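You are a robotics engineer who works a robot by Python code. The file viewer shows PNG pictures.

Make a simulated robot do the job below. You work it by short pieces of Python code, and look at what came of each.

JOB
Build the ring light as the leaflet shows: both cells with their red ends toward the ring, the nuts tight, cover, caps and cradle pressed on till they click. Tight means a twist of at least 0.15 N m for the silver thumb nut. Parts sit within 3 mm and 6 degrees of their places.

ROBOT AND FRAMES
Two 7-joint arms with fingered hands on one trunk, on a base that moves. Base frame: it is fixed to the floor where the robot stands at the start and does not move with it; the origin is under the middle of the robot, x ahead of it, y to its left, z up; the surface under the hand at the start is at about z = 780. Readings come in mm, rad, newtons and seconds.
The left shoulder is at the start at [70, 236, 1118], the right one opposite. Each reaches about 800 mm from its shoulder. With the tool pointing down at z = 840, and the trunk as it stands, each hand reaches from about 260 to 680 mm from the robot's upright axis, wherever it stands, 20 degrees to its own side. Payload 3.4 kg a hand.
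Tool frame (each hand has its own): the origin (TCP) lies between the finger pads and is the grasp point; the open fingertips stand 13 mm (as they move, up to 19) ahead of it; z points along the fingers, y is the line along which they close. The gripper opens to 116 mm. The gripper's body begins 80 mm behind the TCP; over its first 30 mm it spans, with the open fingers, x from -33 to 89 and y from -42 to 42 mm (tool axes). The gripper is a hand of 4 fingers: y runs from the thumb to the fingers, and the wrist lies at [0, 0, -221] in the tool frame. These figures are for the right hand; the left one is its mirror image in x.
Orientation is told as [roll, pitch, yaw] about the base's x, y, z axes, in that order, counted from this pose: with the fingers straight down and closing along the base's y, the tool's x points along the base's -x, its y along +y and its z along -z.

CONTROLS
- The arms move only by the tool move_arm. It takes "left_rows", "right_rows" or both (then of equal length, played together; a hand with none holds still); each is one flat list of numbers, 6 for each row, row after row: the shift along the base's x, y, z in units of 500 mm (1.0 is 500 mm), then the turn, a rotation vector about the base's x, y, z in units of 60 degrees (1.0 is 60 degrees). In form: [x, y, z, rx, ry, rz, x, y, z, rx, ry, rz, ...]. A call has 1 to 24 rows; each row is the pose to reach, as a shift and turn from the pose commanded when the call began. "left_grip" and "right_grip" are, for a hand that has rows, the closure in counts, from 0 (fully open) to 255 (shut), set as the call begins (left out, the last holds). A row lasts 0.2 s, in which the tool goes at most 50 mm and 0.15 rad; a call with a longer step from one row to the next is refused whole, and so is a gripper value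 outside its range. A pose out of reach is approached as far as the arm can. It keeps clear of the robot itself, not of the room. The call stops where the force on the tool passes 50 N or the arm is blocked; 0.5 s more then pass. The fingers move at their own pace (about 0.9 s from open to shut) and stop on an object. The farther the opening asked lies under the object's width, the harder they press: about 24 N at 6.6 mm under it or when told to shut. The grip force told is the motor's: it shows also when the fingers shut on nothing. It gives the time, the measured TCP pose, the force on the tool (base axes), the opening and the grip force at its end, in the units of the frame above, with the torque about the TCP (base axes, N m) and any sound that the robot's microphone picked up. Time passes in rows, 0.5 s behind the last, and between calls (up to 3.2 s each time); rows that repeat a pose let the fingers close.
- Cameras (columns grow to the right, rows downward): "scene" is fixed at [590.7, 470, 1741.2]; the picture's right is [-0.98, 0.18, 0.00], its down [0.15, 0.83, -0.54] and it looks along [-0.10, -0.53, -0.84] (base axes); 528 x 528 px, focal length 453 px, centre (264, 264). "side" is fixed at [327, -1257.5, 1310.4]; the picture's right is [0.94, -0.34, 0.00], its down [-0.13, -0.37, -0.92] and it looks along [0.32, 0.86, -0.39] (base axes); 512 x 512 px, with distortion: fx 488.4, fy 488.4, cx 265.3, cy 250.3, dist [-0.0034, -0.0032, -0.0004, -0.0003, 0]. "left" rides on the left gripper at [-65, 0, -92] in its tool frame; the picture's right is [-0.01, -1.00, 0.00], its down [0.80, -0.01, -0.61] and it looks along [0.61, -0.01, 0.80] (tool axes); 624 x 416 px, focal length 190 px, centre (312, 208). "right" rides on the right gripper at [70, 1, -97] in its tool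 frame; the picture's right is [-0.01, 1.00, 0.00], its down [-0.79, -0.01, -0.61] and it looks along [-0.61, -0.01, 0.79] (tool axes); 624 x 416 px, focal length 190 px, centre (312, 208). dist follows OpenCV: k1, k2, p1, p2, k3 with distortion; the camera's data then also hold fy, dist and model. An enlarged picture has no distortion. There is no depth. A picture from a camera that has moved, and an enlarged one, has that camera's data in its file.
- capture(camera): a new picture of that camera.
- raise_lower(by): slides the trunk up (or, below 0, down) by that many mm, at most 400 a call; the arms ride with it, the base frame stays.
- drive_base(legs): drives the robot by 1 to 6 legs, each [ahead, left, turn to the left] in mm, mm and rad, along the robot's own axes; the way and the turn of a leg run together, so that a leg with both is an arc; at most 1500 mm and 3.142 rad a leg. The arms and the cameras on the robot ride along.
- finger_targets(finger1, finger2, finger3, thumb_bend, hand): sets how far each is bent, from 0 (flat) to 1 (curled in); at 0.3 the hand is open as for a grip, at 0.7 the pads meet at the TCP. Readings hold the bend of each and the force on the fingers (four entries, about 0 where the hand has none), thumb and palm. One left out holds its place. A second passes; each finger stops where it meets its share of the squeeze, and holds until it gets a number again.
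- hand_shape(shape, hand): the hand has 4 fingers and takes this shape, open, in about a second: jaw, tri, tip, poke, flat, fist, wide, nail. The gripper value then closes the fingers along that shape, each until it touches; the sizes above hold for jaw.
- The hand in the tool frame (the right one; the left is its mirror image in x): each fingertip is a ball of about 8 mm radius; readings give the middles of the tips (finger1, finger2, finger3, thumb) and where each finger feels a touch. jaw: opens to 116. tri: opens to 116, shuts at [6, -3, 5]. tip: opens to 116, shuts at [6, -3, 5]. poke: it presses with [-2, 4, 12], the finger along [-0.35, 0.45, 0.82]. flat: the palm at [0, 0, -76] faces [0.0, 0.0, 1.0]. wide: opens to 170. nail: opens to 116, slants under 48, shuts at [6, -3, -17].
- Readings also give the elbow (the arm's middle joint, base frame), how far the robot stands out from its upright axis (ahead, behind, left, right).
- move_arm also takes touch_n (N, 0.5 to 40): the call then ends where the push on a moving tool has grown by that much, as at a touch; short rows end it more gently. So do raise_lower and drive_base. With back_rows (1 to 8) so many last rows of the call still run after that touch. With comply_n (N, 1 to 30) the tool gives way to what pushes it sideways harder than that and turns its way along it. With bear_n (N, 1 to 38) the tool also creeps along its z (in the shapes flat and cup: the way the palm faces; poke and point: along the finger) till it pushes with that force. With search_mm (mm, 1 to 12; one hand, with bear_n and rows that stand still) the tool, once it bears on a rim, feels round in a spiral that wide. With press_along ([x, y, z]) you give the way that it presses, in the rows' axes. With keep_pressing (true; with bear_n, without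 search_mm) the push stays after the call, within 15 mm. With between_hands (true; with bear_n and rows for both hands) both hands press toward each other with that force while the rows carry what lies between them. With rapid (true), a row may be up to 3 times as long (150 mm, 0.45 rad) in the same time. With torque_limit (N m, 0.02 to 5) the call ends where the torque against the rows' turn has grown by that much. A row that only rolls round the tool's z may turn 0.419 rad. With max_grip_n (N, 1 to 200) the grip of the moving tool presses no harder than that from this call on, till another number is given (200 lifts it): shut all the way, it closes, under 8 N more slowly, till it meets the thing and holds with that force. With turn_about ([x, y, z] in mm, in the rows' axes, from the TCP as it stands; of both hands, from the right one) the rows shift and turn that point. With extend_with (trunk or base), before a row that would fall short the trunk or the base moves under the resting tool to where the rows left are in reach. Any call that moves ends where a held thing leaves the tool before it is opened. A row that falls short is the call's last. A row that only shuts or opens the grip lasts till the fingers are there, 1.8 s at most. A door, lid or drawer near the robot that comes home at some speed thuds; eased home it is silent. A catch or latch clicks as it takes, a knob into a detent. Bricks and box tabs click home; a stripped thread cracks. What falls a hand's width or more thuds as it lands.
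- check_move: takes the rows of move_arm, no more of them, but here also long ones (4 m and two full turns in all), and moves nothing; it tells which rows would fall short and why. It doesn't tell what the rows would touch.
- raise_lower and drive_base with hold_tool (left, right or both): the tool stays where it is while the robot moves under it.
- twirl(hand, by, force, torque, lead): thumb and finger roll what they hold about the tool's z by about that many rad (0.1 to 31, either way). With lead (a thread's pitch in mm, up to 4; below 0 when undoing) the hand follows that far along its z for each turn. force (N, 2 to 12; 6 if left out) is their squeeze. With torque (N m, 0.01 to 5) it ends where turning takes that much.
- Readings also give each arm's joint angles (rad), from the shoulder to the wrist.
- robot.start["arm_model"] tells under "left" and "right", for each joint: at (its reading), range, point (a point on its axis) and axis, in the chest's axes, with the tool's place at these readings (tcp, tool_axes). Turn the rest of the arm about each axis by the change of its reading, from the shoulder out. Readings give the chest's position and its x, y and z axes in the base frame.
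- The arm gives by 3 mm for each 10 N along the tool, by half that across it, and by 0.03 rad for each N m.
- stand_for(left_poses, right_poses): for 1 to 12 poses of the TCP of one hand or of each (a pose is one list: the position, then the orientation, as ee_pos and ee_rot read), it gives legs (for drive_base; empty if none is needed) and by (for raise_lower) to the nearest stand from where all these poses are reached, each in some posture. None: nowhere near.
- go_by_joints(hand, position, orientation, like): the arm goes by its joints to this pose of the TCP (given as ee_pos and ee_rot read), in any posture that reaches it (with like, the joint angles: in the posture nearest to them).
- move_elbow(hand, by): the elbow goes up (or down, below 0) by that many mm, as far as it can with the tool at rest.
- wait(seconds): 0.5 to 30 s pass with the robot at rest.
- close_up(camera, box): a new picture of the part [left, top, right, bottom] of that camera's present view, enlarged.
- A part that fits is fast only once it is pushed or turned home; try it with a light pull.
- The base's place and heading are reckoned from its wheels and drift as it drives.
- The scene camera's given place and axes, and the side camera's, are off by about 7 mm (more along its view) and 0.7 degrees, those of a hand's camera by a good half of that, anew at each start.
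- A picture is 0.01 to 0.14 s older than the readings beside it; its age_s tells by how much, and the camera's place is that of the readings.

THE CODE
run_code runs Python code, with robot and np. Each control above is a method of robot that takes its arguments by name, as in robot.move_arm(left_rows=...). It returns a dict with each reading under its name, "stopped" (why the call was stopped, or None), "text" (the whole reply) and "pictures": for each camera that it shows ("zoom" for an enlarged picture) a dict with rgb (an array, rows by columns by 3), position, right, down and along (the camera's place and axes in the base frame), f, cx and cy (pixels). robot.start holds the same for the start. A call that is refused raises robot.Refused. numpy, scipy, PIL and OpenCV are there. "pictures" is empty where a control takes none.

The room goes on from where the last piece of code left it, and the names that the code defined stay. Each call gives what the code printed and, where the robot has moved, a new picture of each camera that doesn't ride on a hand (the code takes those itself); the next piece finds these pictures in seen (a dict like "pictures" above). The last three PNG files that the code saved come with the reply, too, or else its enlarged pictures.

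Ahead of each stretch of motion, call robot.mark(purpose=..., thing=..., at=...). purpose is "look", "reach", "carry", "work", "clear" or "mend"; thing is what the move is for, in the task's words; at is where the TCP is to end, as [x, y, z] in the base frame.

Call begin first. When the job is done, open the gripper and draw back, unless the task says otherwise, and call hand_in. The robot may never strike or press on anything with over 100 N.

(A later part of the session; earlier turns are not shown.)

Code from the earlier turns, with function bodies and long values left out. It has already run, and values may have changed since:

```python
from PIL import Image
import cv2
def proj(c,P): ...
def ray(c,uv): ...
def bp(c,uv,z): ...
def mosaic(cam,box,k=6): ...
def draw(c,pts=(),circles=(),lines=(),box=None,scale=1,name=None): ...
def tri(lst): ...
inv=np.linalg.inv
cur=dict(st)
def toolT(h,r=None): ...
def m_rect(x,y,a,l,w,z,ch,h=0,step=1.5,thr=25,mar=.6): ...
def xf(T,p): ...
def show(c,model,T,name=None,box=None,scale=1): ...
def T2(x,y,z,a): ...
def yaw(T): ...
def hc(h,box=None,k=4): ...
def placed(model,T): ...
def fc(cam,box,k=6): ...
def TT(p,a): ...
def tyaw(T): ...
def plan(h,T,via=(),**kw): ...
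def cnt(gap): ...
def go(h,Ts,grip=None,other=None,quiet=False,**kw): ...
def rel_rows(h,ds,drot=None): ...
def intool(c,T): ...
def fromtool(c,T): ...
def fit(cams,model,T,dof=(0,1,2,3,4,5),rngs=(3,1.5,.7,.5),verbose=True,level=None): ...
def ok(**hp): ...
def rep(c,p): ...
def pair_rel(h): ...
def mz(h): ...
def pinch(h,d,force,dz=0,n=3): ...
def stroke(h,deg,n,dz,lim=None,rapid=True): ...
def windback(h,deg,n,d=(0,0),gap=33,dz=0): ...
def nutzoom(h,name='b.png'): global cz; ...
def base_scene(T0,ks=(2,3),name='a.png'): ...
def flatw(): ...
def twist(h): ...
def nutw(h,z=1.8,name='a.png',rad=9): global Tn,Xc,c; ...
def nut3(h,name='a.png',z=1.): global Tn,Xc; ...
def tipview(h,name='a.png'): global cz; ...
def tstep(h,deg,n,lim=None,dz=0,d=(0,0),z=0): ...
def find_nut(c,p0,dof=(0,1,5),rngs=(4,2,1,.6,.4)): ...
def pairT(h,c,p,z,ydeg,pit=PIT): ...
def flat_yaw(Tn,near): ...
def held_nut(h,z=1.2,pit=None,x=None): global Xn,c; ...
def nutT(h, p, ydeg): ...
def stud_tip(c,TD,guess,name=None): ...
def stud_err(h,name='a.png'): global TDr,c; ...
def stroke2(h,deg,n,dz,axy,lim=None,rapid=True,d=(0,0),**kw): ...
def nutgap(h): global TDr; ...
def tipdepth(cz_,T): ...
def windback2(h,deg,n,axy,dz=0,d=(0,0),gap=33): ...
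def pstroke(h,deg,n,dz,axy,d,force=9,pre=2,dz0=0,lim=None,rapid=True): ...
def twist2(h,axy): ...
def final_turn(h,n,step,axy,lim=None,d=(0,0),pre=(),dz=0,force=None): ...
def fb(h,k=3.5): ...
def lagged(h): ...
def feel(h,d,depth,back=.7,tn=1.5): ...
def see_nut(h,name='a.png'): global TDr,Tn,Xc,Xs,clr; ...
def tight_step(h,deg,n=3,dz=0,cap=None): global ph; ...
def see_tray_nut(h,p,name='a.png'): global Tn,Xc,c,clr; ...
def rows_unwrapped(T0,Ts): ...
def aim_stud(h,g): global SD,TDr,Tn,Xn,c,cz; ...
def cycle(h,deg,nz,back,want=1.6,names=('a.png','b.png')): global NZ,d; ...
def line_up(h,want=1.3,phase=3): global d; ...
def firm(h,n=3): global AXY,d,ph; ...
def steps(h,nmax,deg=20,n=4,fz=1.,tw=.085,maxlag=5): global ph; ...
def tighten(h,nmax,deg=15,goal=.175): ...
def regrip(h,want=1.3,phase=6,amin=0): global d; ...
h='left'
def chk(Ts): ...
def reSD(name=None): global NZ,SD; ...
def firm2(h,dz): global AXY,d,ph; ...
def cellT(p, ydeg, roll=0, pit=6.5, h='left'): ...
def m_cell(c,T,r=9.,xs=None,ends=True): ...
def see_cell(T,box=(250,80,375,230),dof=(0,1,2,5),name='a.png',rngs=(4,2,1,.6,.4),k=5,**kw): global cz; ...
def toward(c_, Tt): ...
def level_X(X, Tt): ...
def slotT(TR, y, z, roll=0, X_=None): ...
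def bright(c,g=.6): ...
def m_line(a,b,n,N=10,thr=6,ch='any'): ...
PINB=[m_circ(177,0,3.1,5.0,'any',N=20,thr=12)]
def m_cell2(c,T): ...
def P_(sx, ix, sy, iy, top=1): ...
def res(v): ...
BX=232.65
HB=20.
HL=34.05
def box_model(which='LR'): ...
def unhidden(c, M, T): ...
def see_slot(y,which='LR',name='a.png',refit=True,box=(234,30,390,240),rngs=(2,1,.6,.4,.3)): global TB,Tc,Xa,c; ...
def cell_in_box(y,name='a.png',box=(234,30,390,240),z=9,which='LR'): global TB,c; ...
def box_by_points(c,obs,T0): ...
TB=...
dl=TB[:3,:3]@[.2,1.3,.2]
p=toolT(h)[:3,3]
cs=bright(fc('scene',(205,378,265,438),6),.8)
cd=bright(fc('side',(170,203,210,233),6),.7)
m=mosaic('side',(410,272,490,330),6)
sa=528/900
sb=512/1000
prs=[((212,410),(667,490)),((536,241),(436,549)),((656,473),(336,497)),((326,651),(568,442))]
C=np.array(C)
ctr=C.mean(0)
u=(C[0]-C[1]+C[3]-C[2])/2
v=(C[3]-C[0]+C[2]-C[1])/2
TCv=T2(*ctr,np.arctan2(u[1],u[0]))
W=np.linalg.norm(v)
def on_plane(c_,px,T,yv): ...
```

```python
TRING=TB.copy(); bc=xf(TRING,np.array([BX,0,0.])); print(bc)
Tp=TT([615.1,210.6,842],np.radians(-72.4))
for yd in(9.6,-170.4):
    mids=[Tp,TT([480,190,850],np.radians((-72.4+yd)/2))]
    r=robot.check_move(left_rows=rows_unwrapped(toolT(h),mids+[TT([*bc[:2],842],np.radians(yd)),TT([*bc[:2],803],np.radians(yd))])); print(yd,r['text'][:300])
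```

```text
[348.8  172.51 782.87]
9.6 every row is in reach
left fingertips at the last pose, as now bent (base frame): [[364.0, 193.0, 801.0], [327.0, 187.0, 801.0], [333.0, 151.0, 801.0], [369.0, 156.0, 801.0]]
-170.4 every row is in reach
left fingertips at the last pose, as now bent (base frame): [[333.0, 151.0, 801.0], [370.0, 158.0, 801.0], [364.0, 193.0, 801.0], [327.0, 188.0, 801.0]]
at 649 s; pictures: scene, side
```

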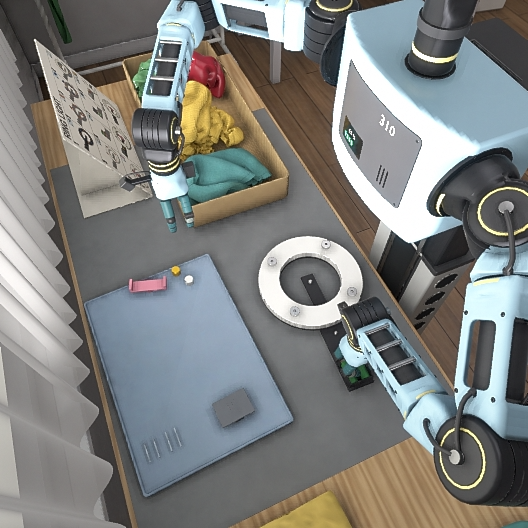

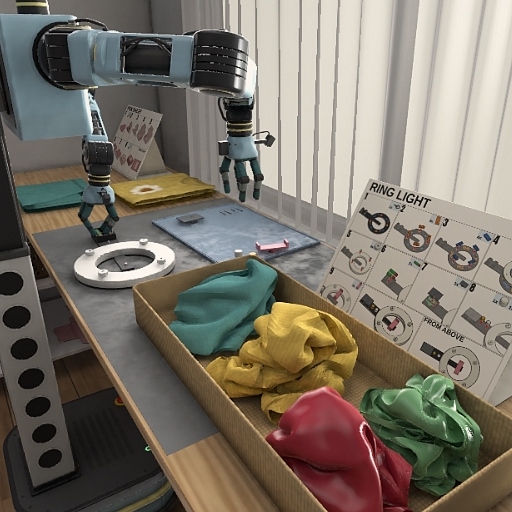

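```python
r=go(h,rel_rows(h,[[0,0,5],[1,0,14],[5,1,24]]),quiet=True)
XS=np.linspace(-30,29.5,24); cell_in_box([-14.75,14.75],box=(234,60,390,230),name='b.png')
robot.mark(purpose='reach',thing='cover',at=[615,211,805])
Tp=TT([615.1,210.6,840],np.radians(-72.4)); p0=toolT(h)[:3,3]
P=plan(h,Tp,via=[(p0+Tp[:3,3])/2+[0,0,12]],v=38)
r=go(h,P,grip=cnt(88))
c=bright(hc(h,(190,90,434,270),4),.8); draw(c,name='a.png')
```

```text
fit [388.7  -56.85 783.08] [ 0.   0.  99.6] n 47 inl 25 med 0.43
  fit [364.71 173.35 792.06] [  0.     0.69 -79.97] n 56 inl 47 med 0.18
  cell - seat [-1.67  0.01 -0.02] yaw 0.43 green end up 0.69
  fit [336.32 167.6  792.72] [ -0.     0.28 -80.83] n 73 inl 71 med 0.2
  cell - seat [-2.61 -0.54  0.64] yaw -0.44 green end up 0.28
t 652.6 stopped: None ['stops so far: 3, the hardest at 78 N']
  left [614.2, 209.8, 839.0] [ -0.17   0.11 -72.36] F [0.3, 0.2, -0.1] M [0.0, 0.0, 0.01] gap 86.1 grip 0.0 ff [0.1, 0.0, 0.0, 0.0, 0.1, 0.1] touch None
  err [0.9 0.8 1. ] [-0.06 -0.2  -0.04] q [1.265, 0.693, -1.904, 1.627, -1.869, 1.072, -1.995] chest z 1291.8
  tips [[-19.3, 51.3, 5.7], [18.9, 52.1, 4.8], [19.5, -52.0, 5.4], [-18.2, -51.1, 4.1]]
at 653 s; pictures: scene, side, b.png, a.png
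```

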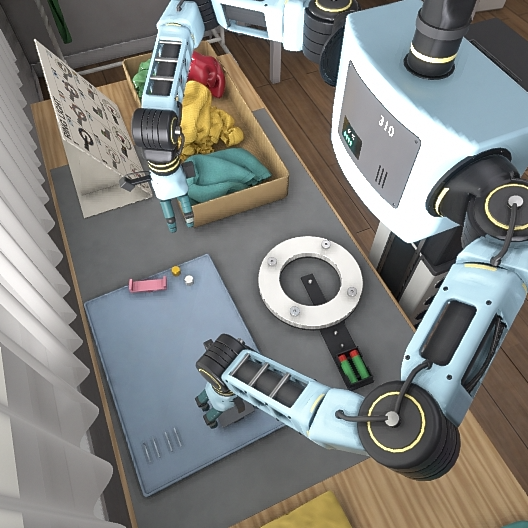

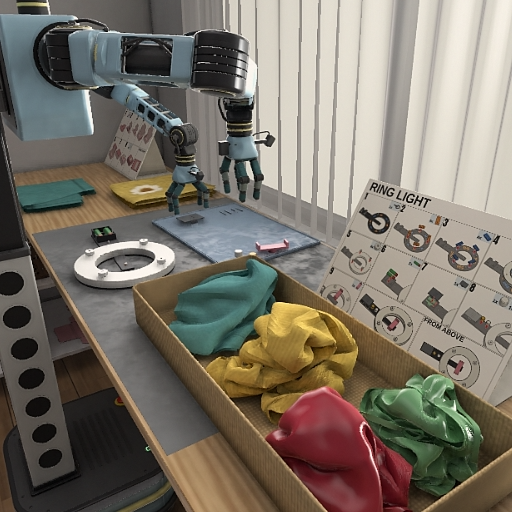

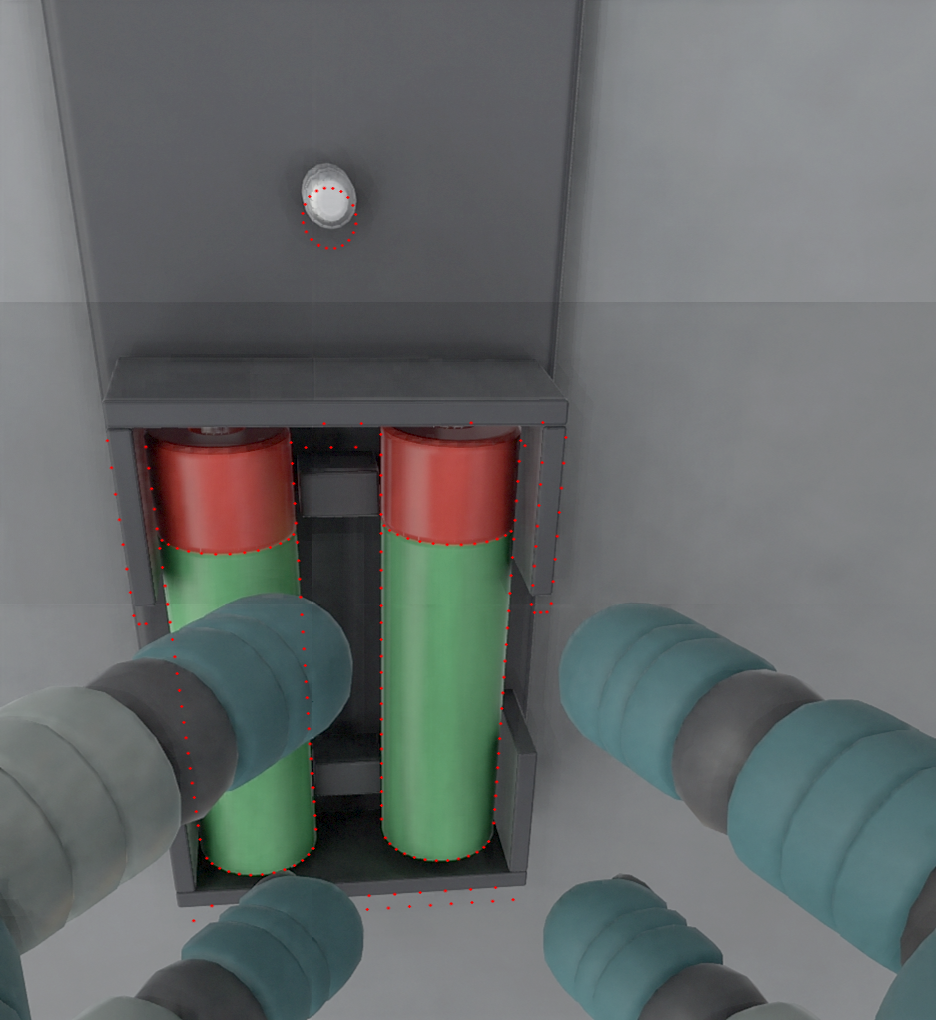

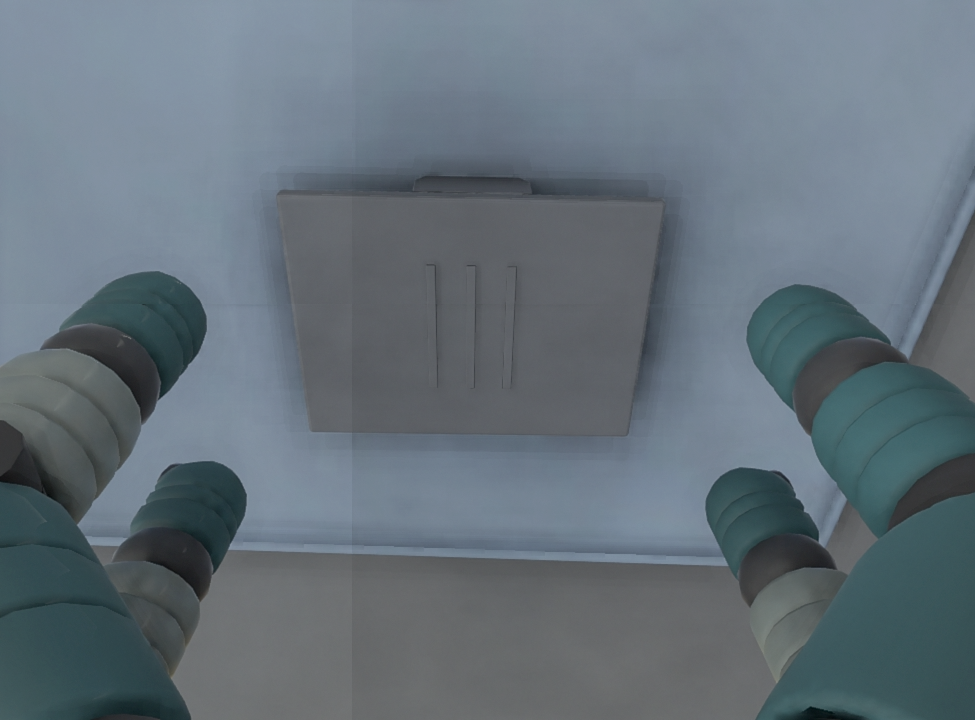

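```python
pts=[(277,194),(664,202),(628,436),(310,431)]
for z in(798,799.5,801):
    Q=np.array([bp(c,np.array(p,float),z) for p in pts]); print(z,Q.mean(0),[np.linalg.norm(Q[i]-Q[(i+1)%4]).round(2) for i in range(4)])
CL,CW,CT=73.2,53.8,2.8
def cover_model(tab=None):
    m=[m_rect(0,0,0,CL,CW,0,'any',h=CT,step=3,thr=8,mar=1.5)]
    if tab is not None: m+=[m_line([-8,tab*CW/2,-12.8],[8,tab*CW/2,-12.8],[0,tab,0],6,thr=6),m_line([-11.4,tab*CW/2,-5],[-11.4,tab*CW/2,-10],[-1,0,0],3,thr=6),m_line([11.4,tab*CW/2,-5],[11.4,tab*CW/2,-10],[1,0,0],3,thr=6)]
    return m
T,_=fit(c,cover_model(),TCv,dof=(0,1,5),rngs=(4,2,1)); T,_=fit(c,cover_model(-1),T,dof=(0,1,2,5),rngs=(1,.6,.4)); show(c,cover_model(-1),T,'a.png'); TCv=T; print(intool(c,T)[:3,3])
```

```text
798 [617.65 210.86 798.  ] [np.float64(72.89), np.float64(53.81), np.float64(73.51), np.float64(53.69)]
799.5 [617.86 210.14 799.5 ] [np.float64(72.14), np.float64(53.26), np.float64(72.75), np.float64(53.14)]
801 [618.07 209.42 801.  ] [np.float64(71.39), np.float64(52.7), np.float64(71.99), np.float64(52.58)]
  fit [617.74 210.02 799.78] [ 0.    0.   17.08] n 82 inl 36 med 1.82
  fit [617.68 210.67 798.67] [ 0.    0.   17.13] n 76 inl 59 med 0.33
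[-0.99  2.35 39.17]
at 653 s; pictures: a.png
```

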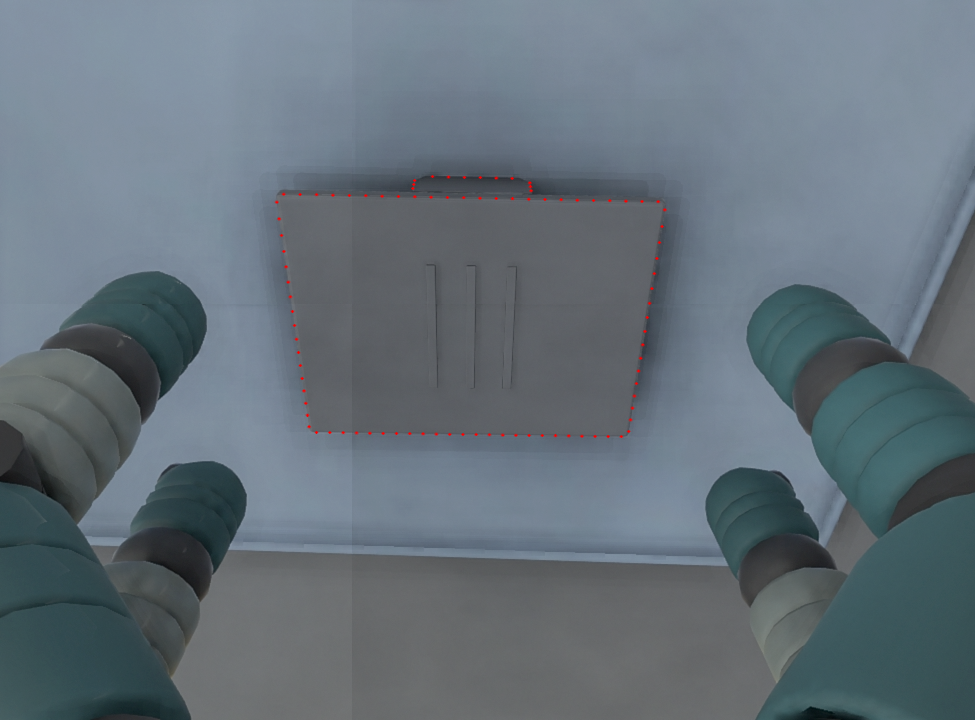

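```python
def cover_model(tab=None):
    m=[m_rect(0,0,0,CL-.3,CW-.3,0,'any',h=0,step=3,thr=8,mar=1.5)]
    if tab is not None: m+=[m_line([-8,tab*CW/2,-12.8],[8,tab*CW/2,-12.8],[0,tab,0],6,thr=6),m_line([-11.4,tab*CW/2,-5],[-11.4,tab*CW/2,-10],[-1,0,0],3,thr=6),m_line([11.4,tab*CW/2,-5],[11.4,tab*CW/2,-10],[1,0,0],3,thr=6)]
    return m
def see_cover(T,name='a.png',dof=(0,1,2,5),rngs=(3,2,1,.6,.4),box=(190,110,434,290),hide=True):
    global c
    c=bright(hc(h,box,4),.8)
    M=cover_model(-1)
    if hide:
        I=c['rgb']; fm=cv2.dilate(((I[...,1]-I[...,0]>18)&(I[...,1]>I[...,2]-8)).astype(np.uint8),np.ones((15,15),np.uint8))>0; M2=[]
        for g_ in M:
            q=np.clip(proj(c,xf(T,g_['p'])).round().astype(int),0,[I.shape[1]-1,I.shape[0]-1]); k=~fm[q[:,1],q[:,0]]
            if k.any(): M2.append({**g_,**{n_:g_[n_][k] for n_ in('p','n','t') if n_ in g_}})
        M=M2
    T,_=fit(c,M,T,dof=(0,1,5),rngs=rngs[:1],verbose=False); T,_=fit(c,M,T,dof=dof,rngs=rngs[1:]); X=intool(c,T); print('  cover in tool',X[:3,3],'long axis',X[:3,0],'normal',X[:3,2])
    if name: show(c,M,T,name)
    return T,X
T,_=fit(c,cover_model(-1),TCv,dof=(0,1,2,5),rngs=(1,.6,.4)); TCv=T
Tg=toward(c,TT(T[:3,3]+[0,0,4.6+2.5],yaw(T)-np.pi/2)@T2(0,-.6,0,0))
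P=plan(h,Tg,via=[Tg[:3,3]+[0,0,16]],v=12,w=.08,rwin=(0,.6))
r=go(h,P); TCv,X=see_cover(TCv)
```

```text
fit [617.76 210.39 799.29] [ 0.    0.   17.18] n 92 inl 76 med 0.28
t 653.9 stopped: None ['stops so far: 3, the hardest at 78 N']
  left [618.9, 209.3, 807.0] [ -0.06   0.11 -72.36] F [0.7, -0.9, 0.1] M [-0.03, 0.01, 0.03] gap 86.1 grip 0.1 ff [0.1, 0.1, 0.0, 0.0, 0.0, 0.0] touch None
  err [-2.72 -0.11  0.54] [-0.16  0.02 -0.21] q [1.204, 0.632, -1.913, 1.513, -1.885, 1.014, -2.019] chest z 1291.8
  tips [[-19.3, 51.3, 5.7], [18.9, 52.1, 4.8], [19.5, -52.0, 5.4], [-18.2, -51.1, 4.1]]
  fit [618.46 210.15 799.96] [ 0.    0.   17.18] n 94 inl 75 med 0.22
  cover in tool [ 1.38 -1.43  6.86] long axis [-0.  1.  0.] normal [ 0.  0. -1.]
at 654 s; pictures: scene, side, a.png
```

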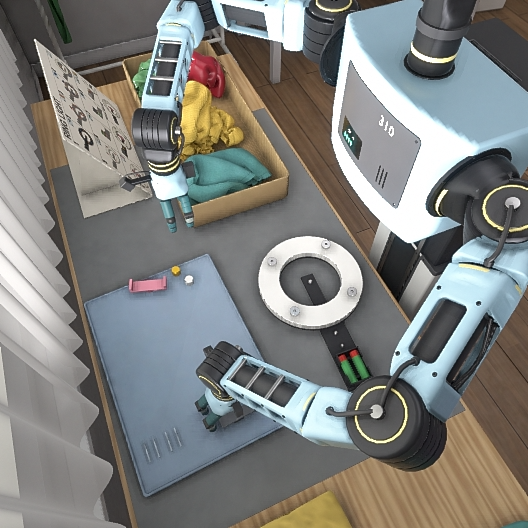

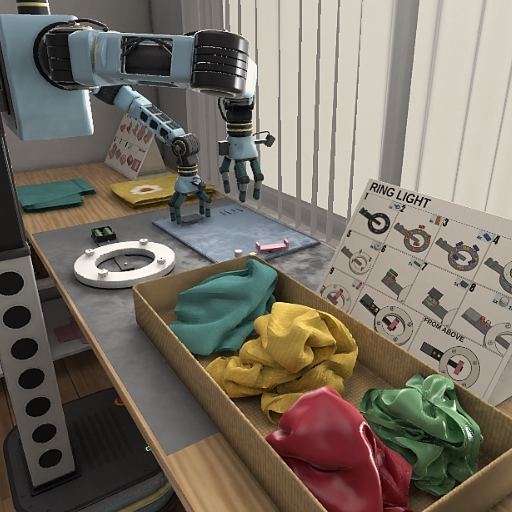

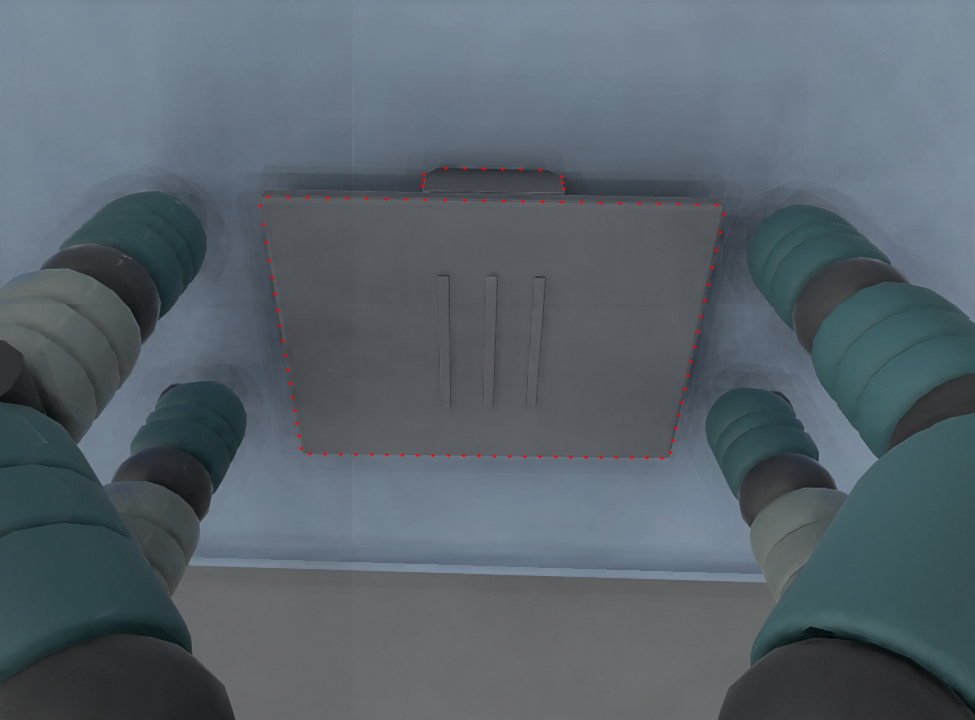

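```python
dl=toolT(h)[:3,:3]@(X[:3,3]-[0,.7,4.2]); print(dl)
r=go(h,rel_rows(h,[dl*[1,1,.6],dl]),quiet=True); TCv,X=see_cover(TCv,name=None); print(cur['left_contact_force'])
dl=toolT(h)[:3,:3]@(X[:3,3]-[0,.7,4.2]); print(dl)
if abs(dl[2])<1.2 and abs(dl).max()<2 and cur['left_contact_force'][2]<3:
    r=go(h,rel_rows(h,[dl*.6]*3),grip=cnt(66),max_grip_n=9); TCv,X=see_cover(TCv)
```

```text
[-2.45  0.68 -2.65]
  fit [617.73 209.96 797.97] [ 0.    0.   17.18] n 93 inl 81 med 0.3
  cover in tool [1.18 0.48 4.53] long axis [-0.  1.  0.] normal [ 0.  0. -1.]
[0.1, 0.7, 0.3]
[-0.57  1.06 -0.32]
t 656.2 stopped: None ['stops so far: 3, the hardest at 78 N']
  left [615.7, 210.7, 804.2] [ -0.06   0.11 -72.36] F [0.2, 1.0, 0.5] M [-0.02, 0.01, -0.01] gap 68.4 grip 8.7 ff [7.4, 7.5, 7.7, 0.0, 7.1, 0.0] touch [[-19.3, 36.2, 5.1], [19.5, 36.6, 4.5], [20.1, -36.8, 5.1], [-17.8, -36.8, 3.9]]
  err [ 0.86 -0.57  0.51] [0. 0. 0.] q [1.197, 0.637, -1.916, 1.517, -1.892, 1.007, -2.018] chest z 1291.8
  tips [[-19.3, 41.2, 5.0], [18.9, 42.0, 5.6], [18.8, -43.7, 4.6], [-17.1, -43.0, 3.7]]
  fit [616.82 210.14 798.77] [ 0.    0.   16.88] n 73 inl 63 med 0.37
  cover in tool [0.73 0.11 4.07] long axis [-0.01  1.    0.  ] normal [ 0.  0. -1.]
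at 656 s; pictures: scene, side, a.png
```

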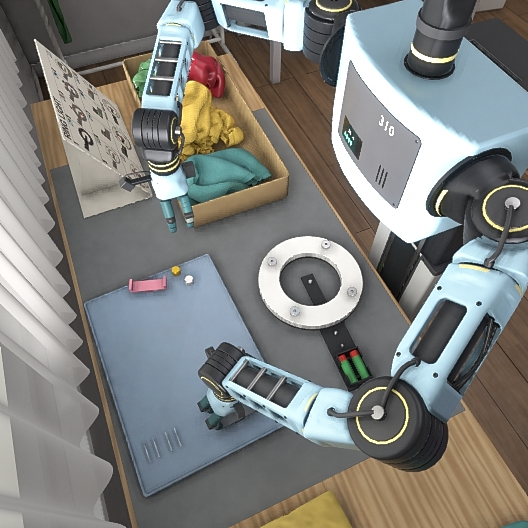

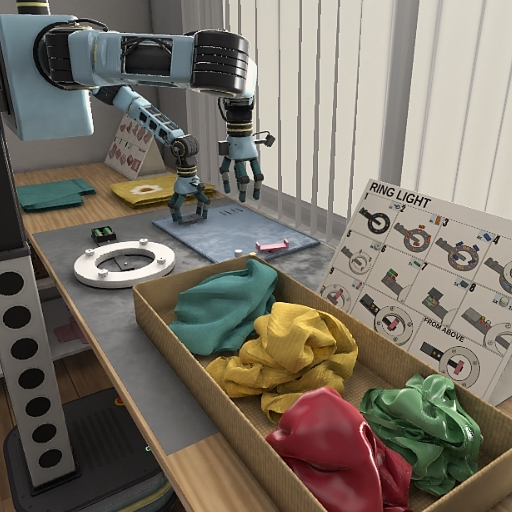

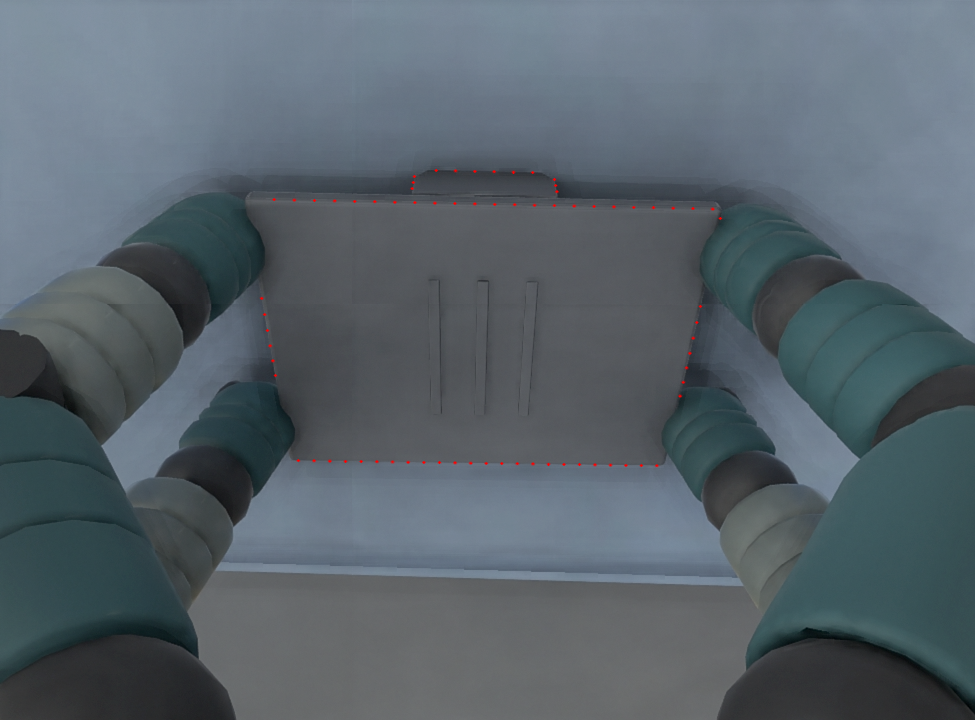

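```python
robot.mark(purpose='carry',thing='cover',at=[349,172,812])
r=go(h,rel_rows(h,[[0,0,3],[0,0,10],[-1,0,19],[-4,-1,27]]))
c_=hc(h,(190,110,434,290),4); TCv,X=see_cover(fromtool(c_,X),dof=(0,1,2,3,4,5),rngs=(2,1,.6,.4)); Xv=X.copy()
def coverT(TR,z,X_=None): return TR@T2(BX,0,z,0)@inv(Xv if X_ is None else X_)
Th=coverT(TRING,48); print(Th[:3,3],np.degrees(tyaw(Th))); p0=toolT(h)[:3,3]
P=plan(h,Th,via=[(p0+Th[:3,3])/2+[0,0,14]],v=32,rwin=(0,.9)); print(len(P),ok(left=P))
```

```text
t 657.8 stopped: None ['stops so far: 3, the hardest at 78 N']
  left [610.8, 210.0, 831.0] [ -0.06   0.11 -72.36] F [-0.6, 1.0, 0.6] M [0.0, -0.01, -0.02] gap 68.4 grip 9.4 ff [7.4, 7.4, 7.6, 0.0, 7.1, 0.0] touch [[-19.4, 36.0, 4.7], [19.7, 36.2, 4.7], [18.6, -36.8, 4.7], [-17.5, -37.0, 3.8]]
  err [ 0.9 -0.3  0.2] [0. 0. 0.] q [1.248, 0.689, -1.906, 1.623, -1.89, 1.059, -1.983] chest z 1291.8
  tips [[-19.3, 41.2, 5.0], [18.9, 42.0, 5.6], [18.8, -43.7, 4.6], [-17.1, -43.0, 3.7]]
  fit [612.   208.25 825.84] [ 1.88 -0.16 16.94] n 70 inl 55 med 0.13
  cover in tool [-0.04  0.08  4.18] long axis [-0.01  1.   -0.  ] normal [-0.03 -0.   -1.  ]
[348.65 172.41 835.04] 10.083976385126801
12 ok
at 658 s; pictures: scene, side, a.png
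```

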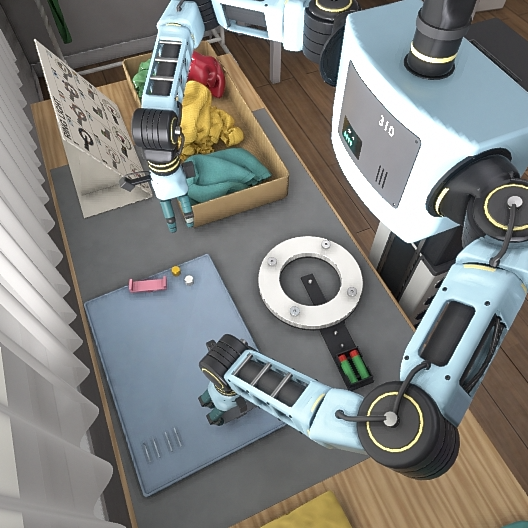

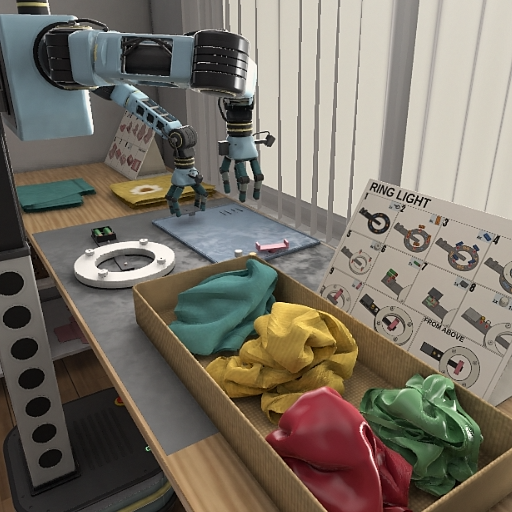

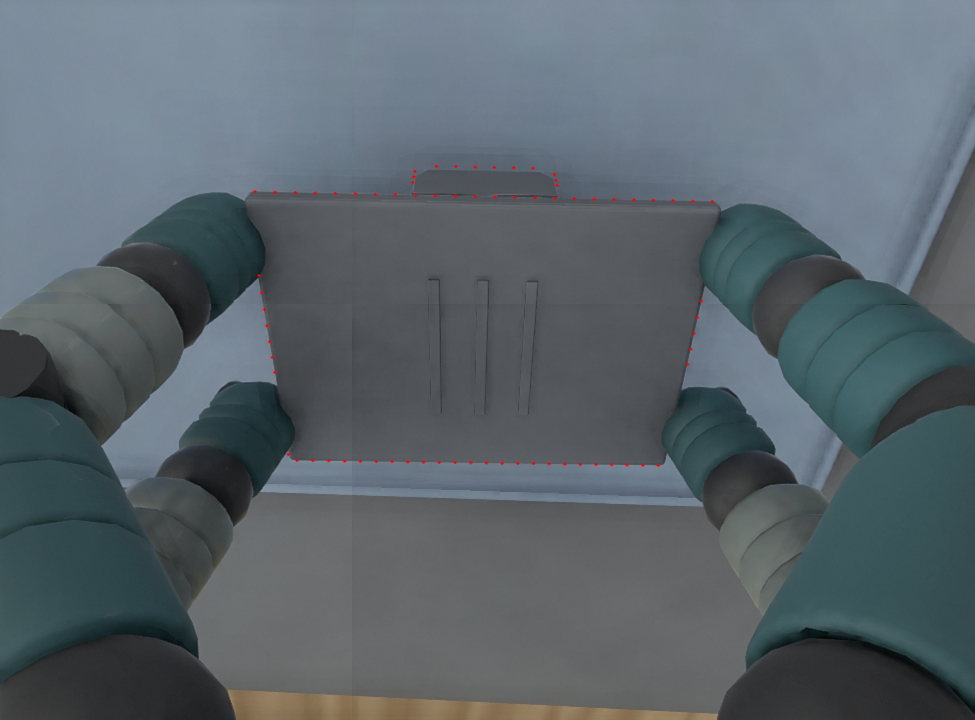

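```python
Tt=fromtool(c,np.eye(4)); T=T2(*xf(Tt,np.array([.7,.1,4.1])),np.radians(16.9))
M=[m_rect(0,0,0,CL-.2,CW-.2,0,'any',h=CT,step=3,thr=8,mar=1.5)]+cover_model(-1)[1:]
k=(abs(abs(M[0]['p'][:,1])-19)>7.5)|(abs(M[0]['p'][:,0])<35); M[0]={**M[0],'p':M[0]['p'][k],'n':M[0]['n'][k]}; CVM=M
T,_=fit(c,M,T,dof=(0,1,2,5),rngs=(.7,.5,.4)); Xv=intool(c,T); print(Xv[:3,3],Xv[:3,0])
Th=coverT(TRING,48); P=plan(h,Th,via=[(p0+Th[:3,3])/2+[0,0,14]],v=32,rwin=(0,.9))
r=go(h,P)
c=bright(hc(h,(170,90,434,290),4)); show(c,placed(box_model()+PINB,TB)+placed(CVM,fromtool(c,Xv)),np.eye(4),'a.png')
```

```text
fit [611.78 209.16 825.64] [ 0.    0.   17.04] n 73 inl 63 med 0.15
[0.89 0.15 4.38] [-0.01  1.    0.  ]
t 660.7 stopped: None ['stops so far: 3, the hardest at 78 N']
  left [350.6, 170.6, 836.8] [0.06 0.   9.74] F [0.8, -0.1, -0.3] M [0.01, 0.02, 0.01] gap 68.4 grip 9.2 ff [7.4, 7.4, 7.6, 0.0, 7.2, 0.0] touch [[-19.6, 35.9, 4.9], [19.5, 36.0, 5.4], [19.8, -37.3, 4.9], [-17.8, -37.3, 4.2]]
  err [-0.88  1.92 -1.55] [0.02 0.14 0.25] q [0.848, 1.101, -2.011, 2.421, -2.672, 1.227, 0.005] chest z 1291.0
  tips [[-19.3, 41.2, 5.0], [18.9, 42.0, 5.6], [18.8, -43.7, 4.6], [-17.1, -43.0, 3.7]]
at 661 s; pictures: scene, side, a.png
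```

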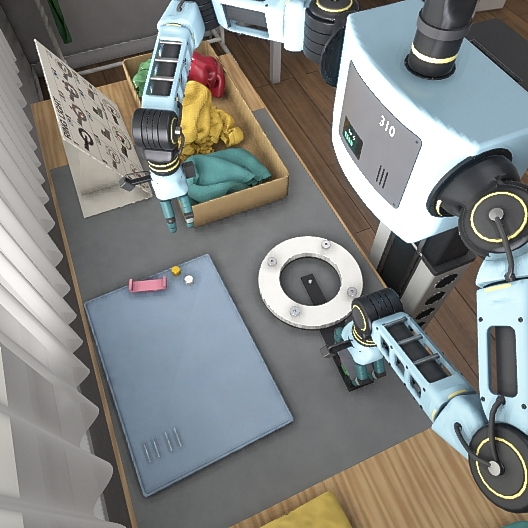

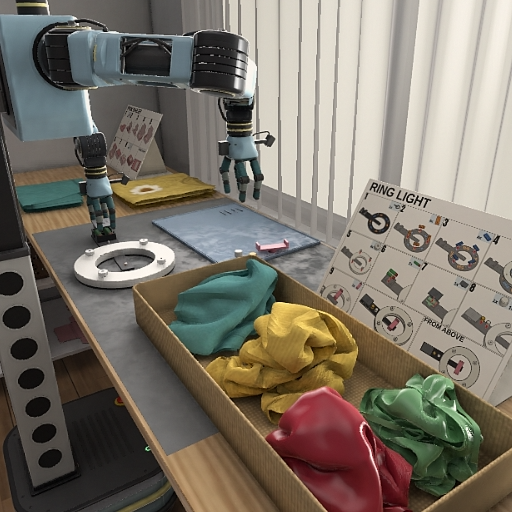

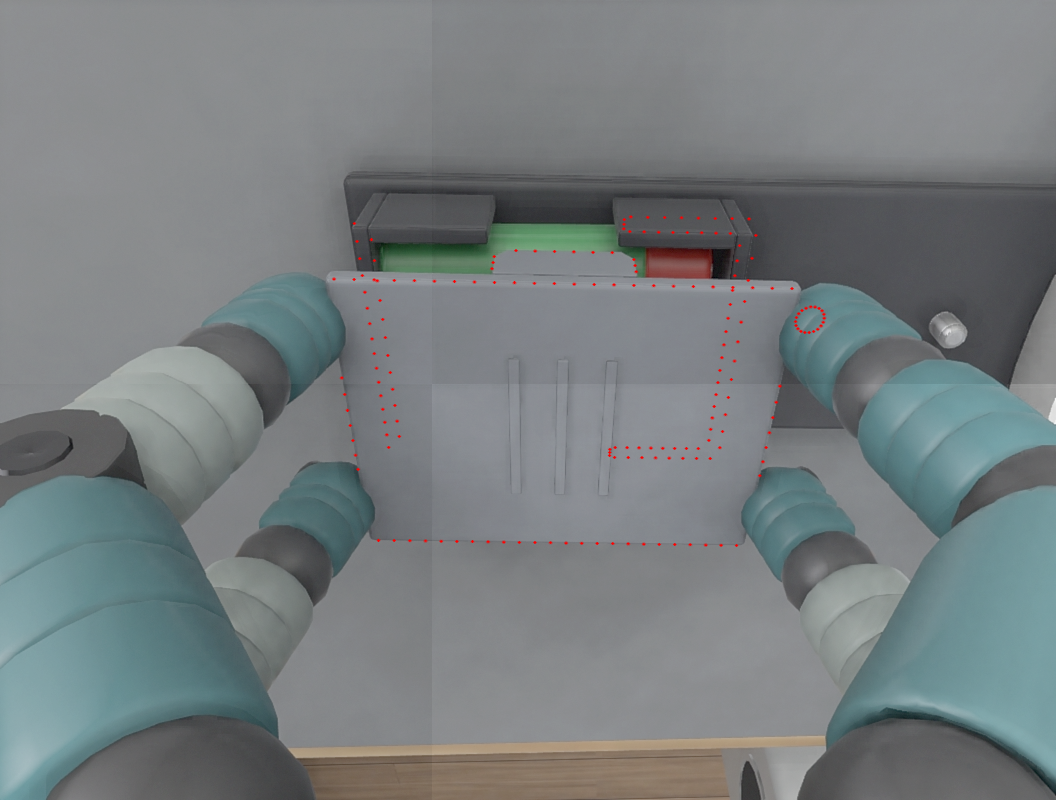

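```python
c=bright(hc(h,(240,120,420,200),6),.55); draw(c,name='a.png',scale=1.4); print(c['rgb'].shape)
```

```text
(480, 1080, 3)
at 661 s; pictures: a.png
```

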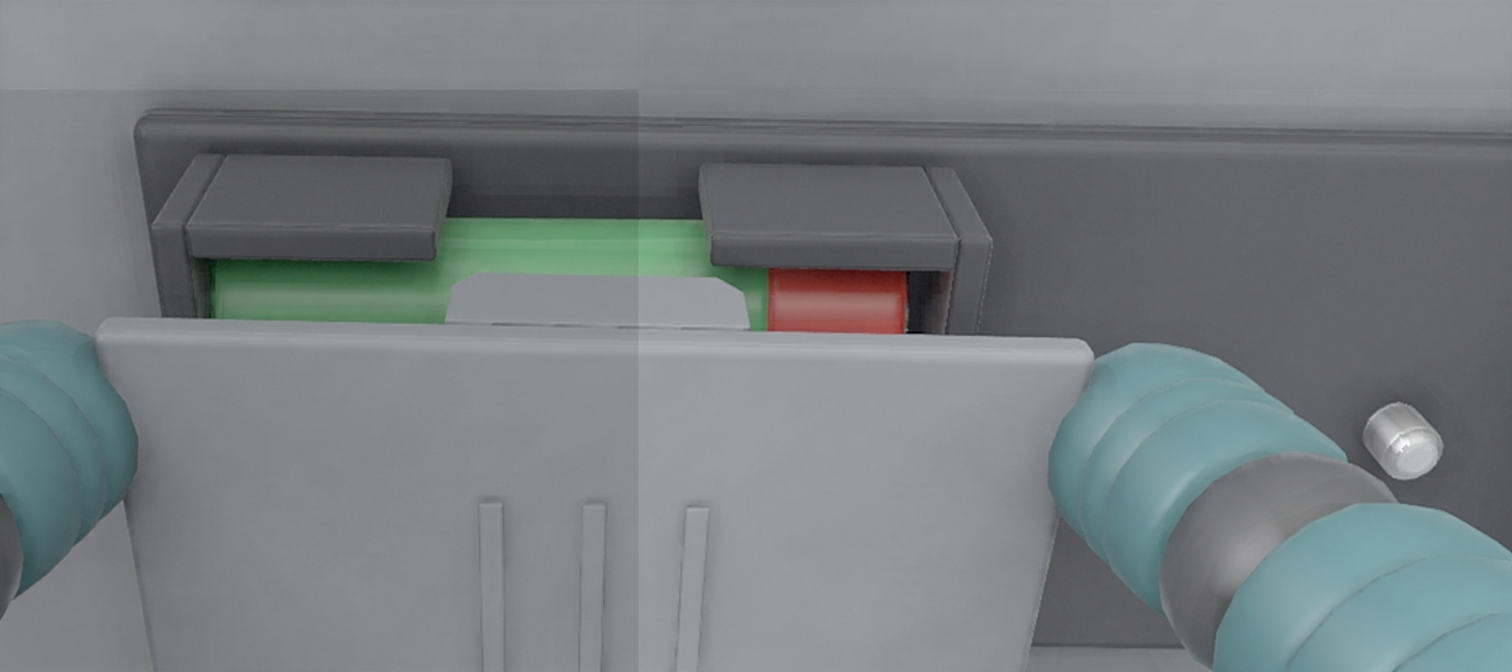

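```python
k=1/1.4
obs=[(P_(1,2,-1,2),(152,224)),(P_(1,1,-1,2),(186,226)),(P_(1,1,-1,1),(190,257)),(P_(1,0,-1,2),(435,230)),(P_(1,0,-1,1),(437,261)),(P_(-1,0,-1,2),(711,234)),(P_(-1,0,-1,1),(710,265)),(P_(-1,1,-1,2),(959,238)),(P_(-1,1,-1,1),(955,270)),(P_(-1,2,-1,2),(993,239)),
(P_(1,2,-1,2,0),(195,153)),(P_(1,1,-1,2,0),(224,154)),(P_(1,0,-1,2,0),(451,158)),(P_(-1,0,-1,2,0),(701,162)),(P_(-1,1,-1,2,0),(926,167)),(P_(-1,2,-1,2,0),(954,168)),(lambda q:[144,0,6.2],(1416,456))]
TB=box_by_points(c,[(f,np.array(p)*k) for f,p in obs],TB)
Tv=fromtool(c,Xv); Q=inv(TB)@Tv; print('cover - seat',Q[:3,3]-[BX,0,HB+CT],np.degrees(yaw(Q)),Q[:3,2])
for px in[(100,319),(1092,340),(445,323),(750,329),(452,288),(744,293),(472,273),(717,278)]: print(px,on_plane(c,np.array(px)*k,Tv,-CW/2).round(2))
```

```text
[385.39 -56.83 782.62] 99.51765016240459 [ 0.5  0.9 -1.6 -0.2 -1.4 -0.7 -1.6  0.1 -2.  -0.5  2.8  0.8  2.2  0.2  1.9  1.1  1.4 -0.4 -0.5  0.8  2.4  0.1  1.6 -0.2 -0.9 -0.2  1.5  0.3 -0.9 -0.4 -1.2
 -0.7 -0.8 -1.3]
cover - seat [-1.86 -2.15 25.45] -0.3205595880944615 [-0.  0.  1.]
(100, 319) [ 36.54 -26.9   -2.42]
(1092, 340) [-36.8  -26.9   -2.42]
(445, 323) [ 11.28 -26.9   -3.03]
(750, 329) [-11.37 -26.9   -3.12]
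(452, 288) [ 11.24 -26.9   -9.81]
(744, 293) [-11.44 -26.9  -10.08]
(472, 273) [  9.88 -26.9  -12.99]
(717, 278) [ -9.52 -26.9  -13.06]
at 661 s; pictures: none, as the robot has not moved
```

```python
def side_model():
    y=-27.; m=[]
    for s in(-1,1):
        m+=[m_line([BX+s*13.5,y,0],[BX+s*35.5,y,0],[0,-1,0],8,thr=3),m_line([BX+s*13.5,y,HB],[BX+s*35.5,y,HB],[0,-1,0],8,thr=3),m_line([BX+s*13.5,-24.3,HB],[BX+s*33,-24.3,HB],[0,1,0],8,thr=5),
            m_line([BX+s*12.35,y,1.5],[BX+s*12.35,y,HB-1.5],[-s,0,0],8,thr=4),m_line([BX+s*(HL+2.7),y,1.5],[BX+s*(HL+2.7),y,HB-1.5],[s,0,0],8,thr=3),m_line([BX+s*HL,y,1.5],[BX+s*HL,y,HB-1.5],[s,0,0],6,thr=3)]
    return m
Tg=toward(c,coverT(TB,HB+CT+12.5))
P=plan(h,Tg,via=[Tg[:3,3]+[0,0,5]],v=7,w=.05); r=go(h,P)
c=bright(hc(h,(240,120,420,200),6),.55); show(c,placed(side_model(),TB),np.eye(4),name='a.png',scale=1.4)
```

```text
t 661.7 stopped: None ['stops so far: 3, the hardest at 78 N']
  left [348.1, 172.5, 822.7] [ 0.17  0.23 10.03] F [-0.4, -0.6, -0.2] M [-0.01, 0.01, -0.02] gap 68.4 grip 9.5 ff [7.4, 7.4, 7.6, 0.0, 7.2, 0.0] touch [[-19.0, 35.9, 5.3], [18.8, 35.7, 5.1], [18.6, -36.8, 4.7], [-17.9, -36.7, 4.2]]
  err [ 0.07 -0.4   1.15] [-0.23 -0.21  0.04] q [0.822, 1.091, -2.018, 2.375, -2.695, 1.194, 0.01] chest z 1291.0
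  tips [[-19.3, 41.2, 5.0], [18.9, 42.0, 5.6], [18.8, -43.7, 4.6], [-17.1, -43.0, 3.7]]
at 662 s; pictures: scene, side, a.png
```

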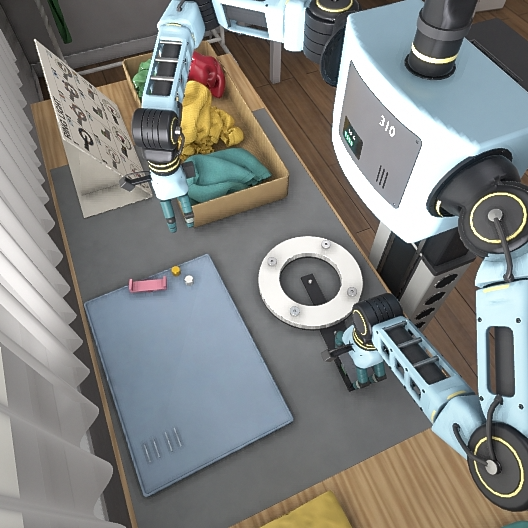

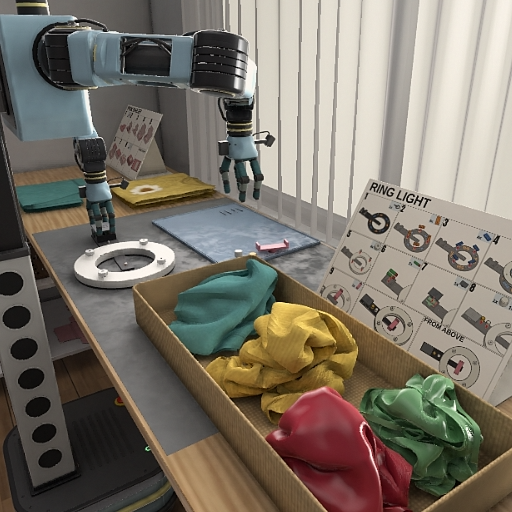

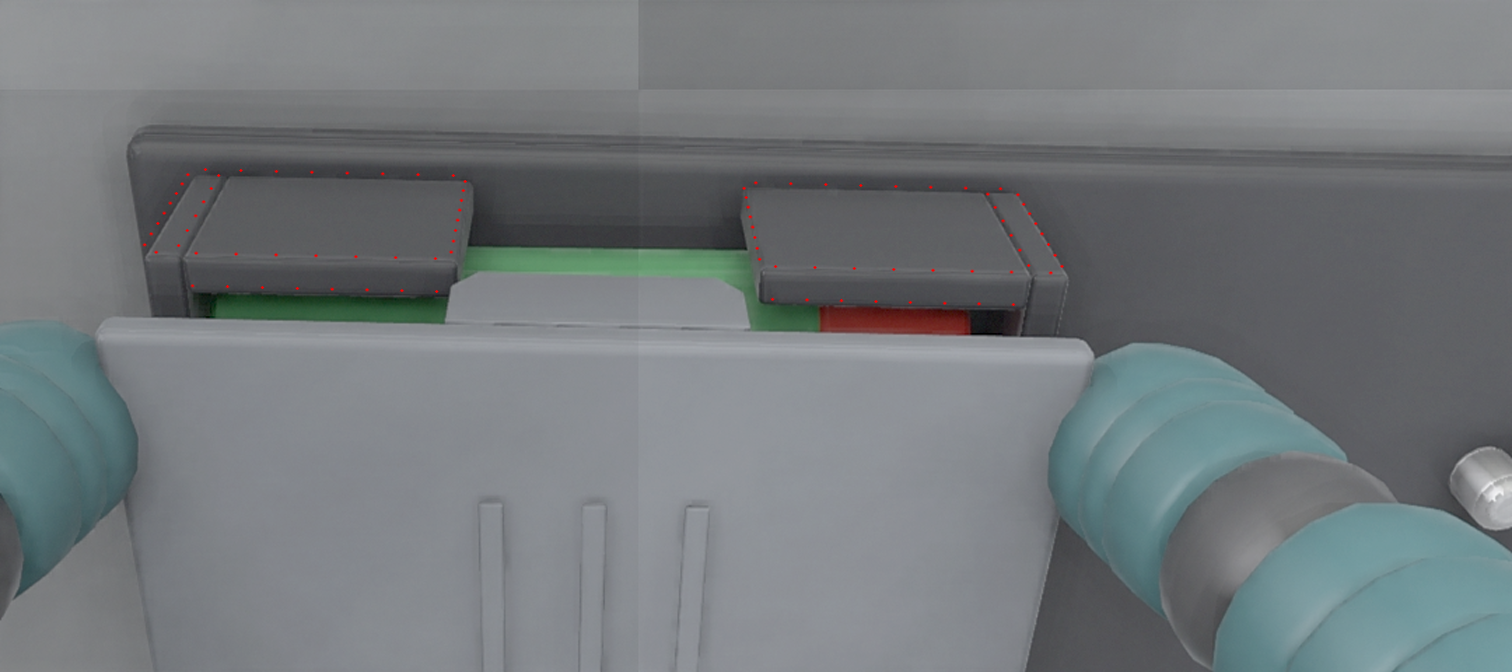

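```python
obs=[(P_(1,2,-1,2),(146,256)),(P_(1,1,-1,2),(184,258)),(P_(1,1,-1,1),(188,292)),(P_(1,0,-1,2),(457,263)),(P_(-1,0,-1,2),(759,268)),(P_(-1,0,-1,1),(758,303)),(P_(-1,1,-1,2),(1031,274)),(P_(-1,1,-1,1),(1026,309)),(P_(-1,2,-1,2),(1068,275)),
(P_(1,2,-1,2,0),(194,175)),(P_(1,1,-1,2,0),(226,176)),(P_(1,0,-1,2,0),(472,182)),(P_(-1,0,-1,2,0),(743,187)),(P_(-1,1,-1,2,0),(987,193)),(P_(-1,2,-1,2,0),(1018,194))]
TB=box_by_points(c,[(f,np.array(p)*k) for f,p in obs],TB)
def cover_err():
    Q=inv(TB)@fromtool(c,Xv); e=Q[:3,3]-[BX,0,HB+CT]; print('cover - seat',e,'yaw',np.degrees(yaw(Q)).round(2),Q[:3,2]); return e
e=cover_err()
TB_,_=fit(c,side_model(),TB,dof=(0,1,2,5),rngs=(.5,.3))
```

```text
[385.39 -57.17 781.84] 99.66700250338071 [ 1.   1.1 -1.8  0.1 -1.4 -0.8 -1.9  0.6  2.9  1.6  1.6 -0.3  1.1  1.3  0.3 -0.7 -1.4  1.1  2.3 -0.1  1.  -0.3 -1.4 -0.8  1.2 -0.2 -1.7 -0.8 -2.5 -1. ]
cover - seat [ 0.99 -0.06 11.97] yaw -0.11 [-0. -0.  1.]
  fit [385.36 -57.19 782.88] [ 0.   0.  99.6] n 88 inl 51 med 0.5
at 662 s; pictures: none, as the robot has not moved
```

```python
dl=-(TB[:3,:3]@[e[0]*.9,e[1],0])
r=go(h,rel_rows(h,[dl+[0,0,z] for z in(-.8,-2.5,-4.5,-6.5,-8.2,-9.7,-11,-12)]),touch_n=3.5)
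c=bright(hc(h,(240,120,420,200),6),.55); show(c,placed(side_model(),TB),np.eye(4),name='a.png',scale=1.4)
```

```text
t 664.0 stopped: stopped in row 8 (left hand): the force on the tool changed by as much as was asked; the commanded pose now lies on the row's line, as far along as the tool got ['heard: snap', 'stops so far: 3, the hardest at 78 N']
  left [347.5, 171.8, 812.1] [ 0.06  0.11 10.14] F [2.3, -1.6, -0.2] M [-0.04, -0.04, 0.02] gap 68.3 grip 9.2 ff [6.8, 6.9, 8.4, 0.0, 7.8, 0.1] touch [[-18.7, 35.8, 5.3], [18.8, 35.8, 4.9], [18.4, -37.0, 5.1], [-18.0, -37.8, 5.2]]
  err [ 0.69 -0.19 -1.4 ] [ 0.09  0.13 -0.11] q [0.805, 1.073, -2.018, 2.342, -2.709, 1.173, 0.016] chest z 1290.9
  tips [[-19.3, 41.0, 4.9], [18.9, 42.0, 5.6], [19.1, -41.8, 5.5], [-17.1, -43.0, 3.7]]
at 664 s; pictures: scene, side, a.png
```

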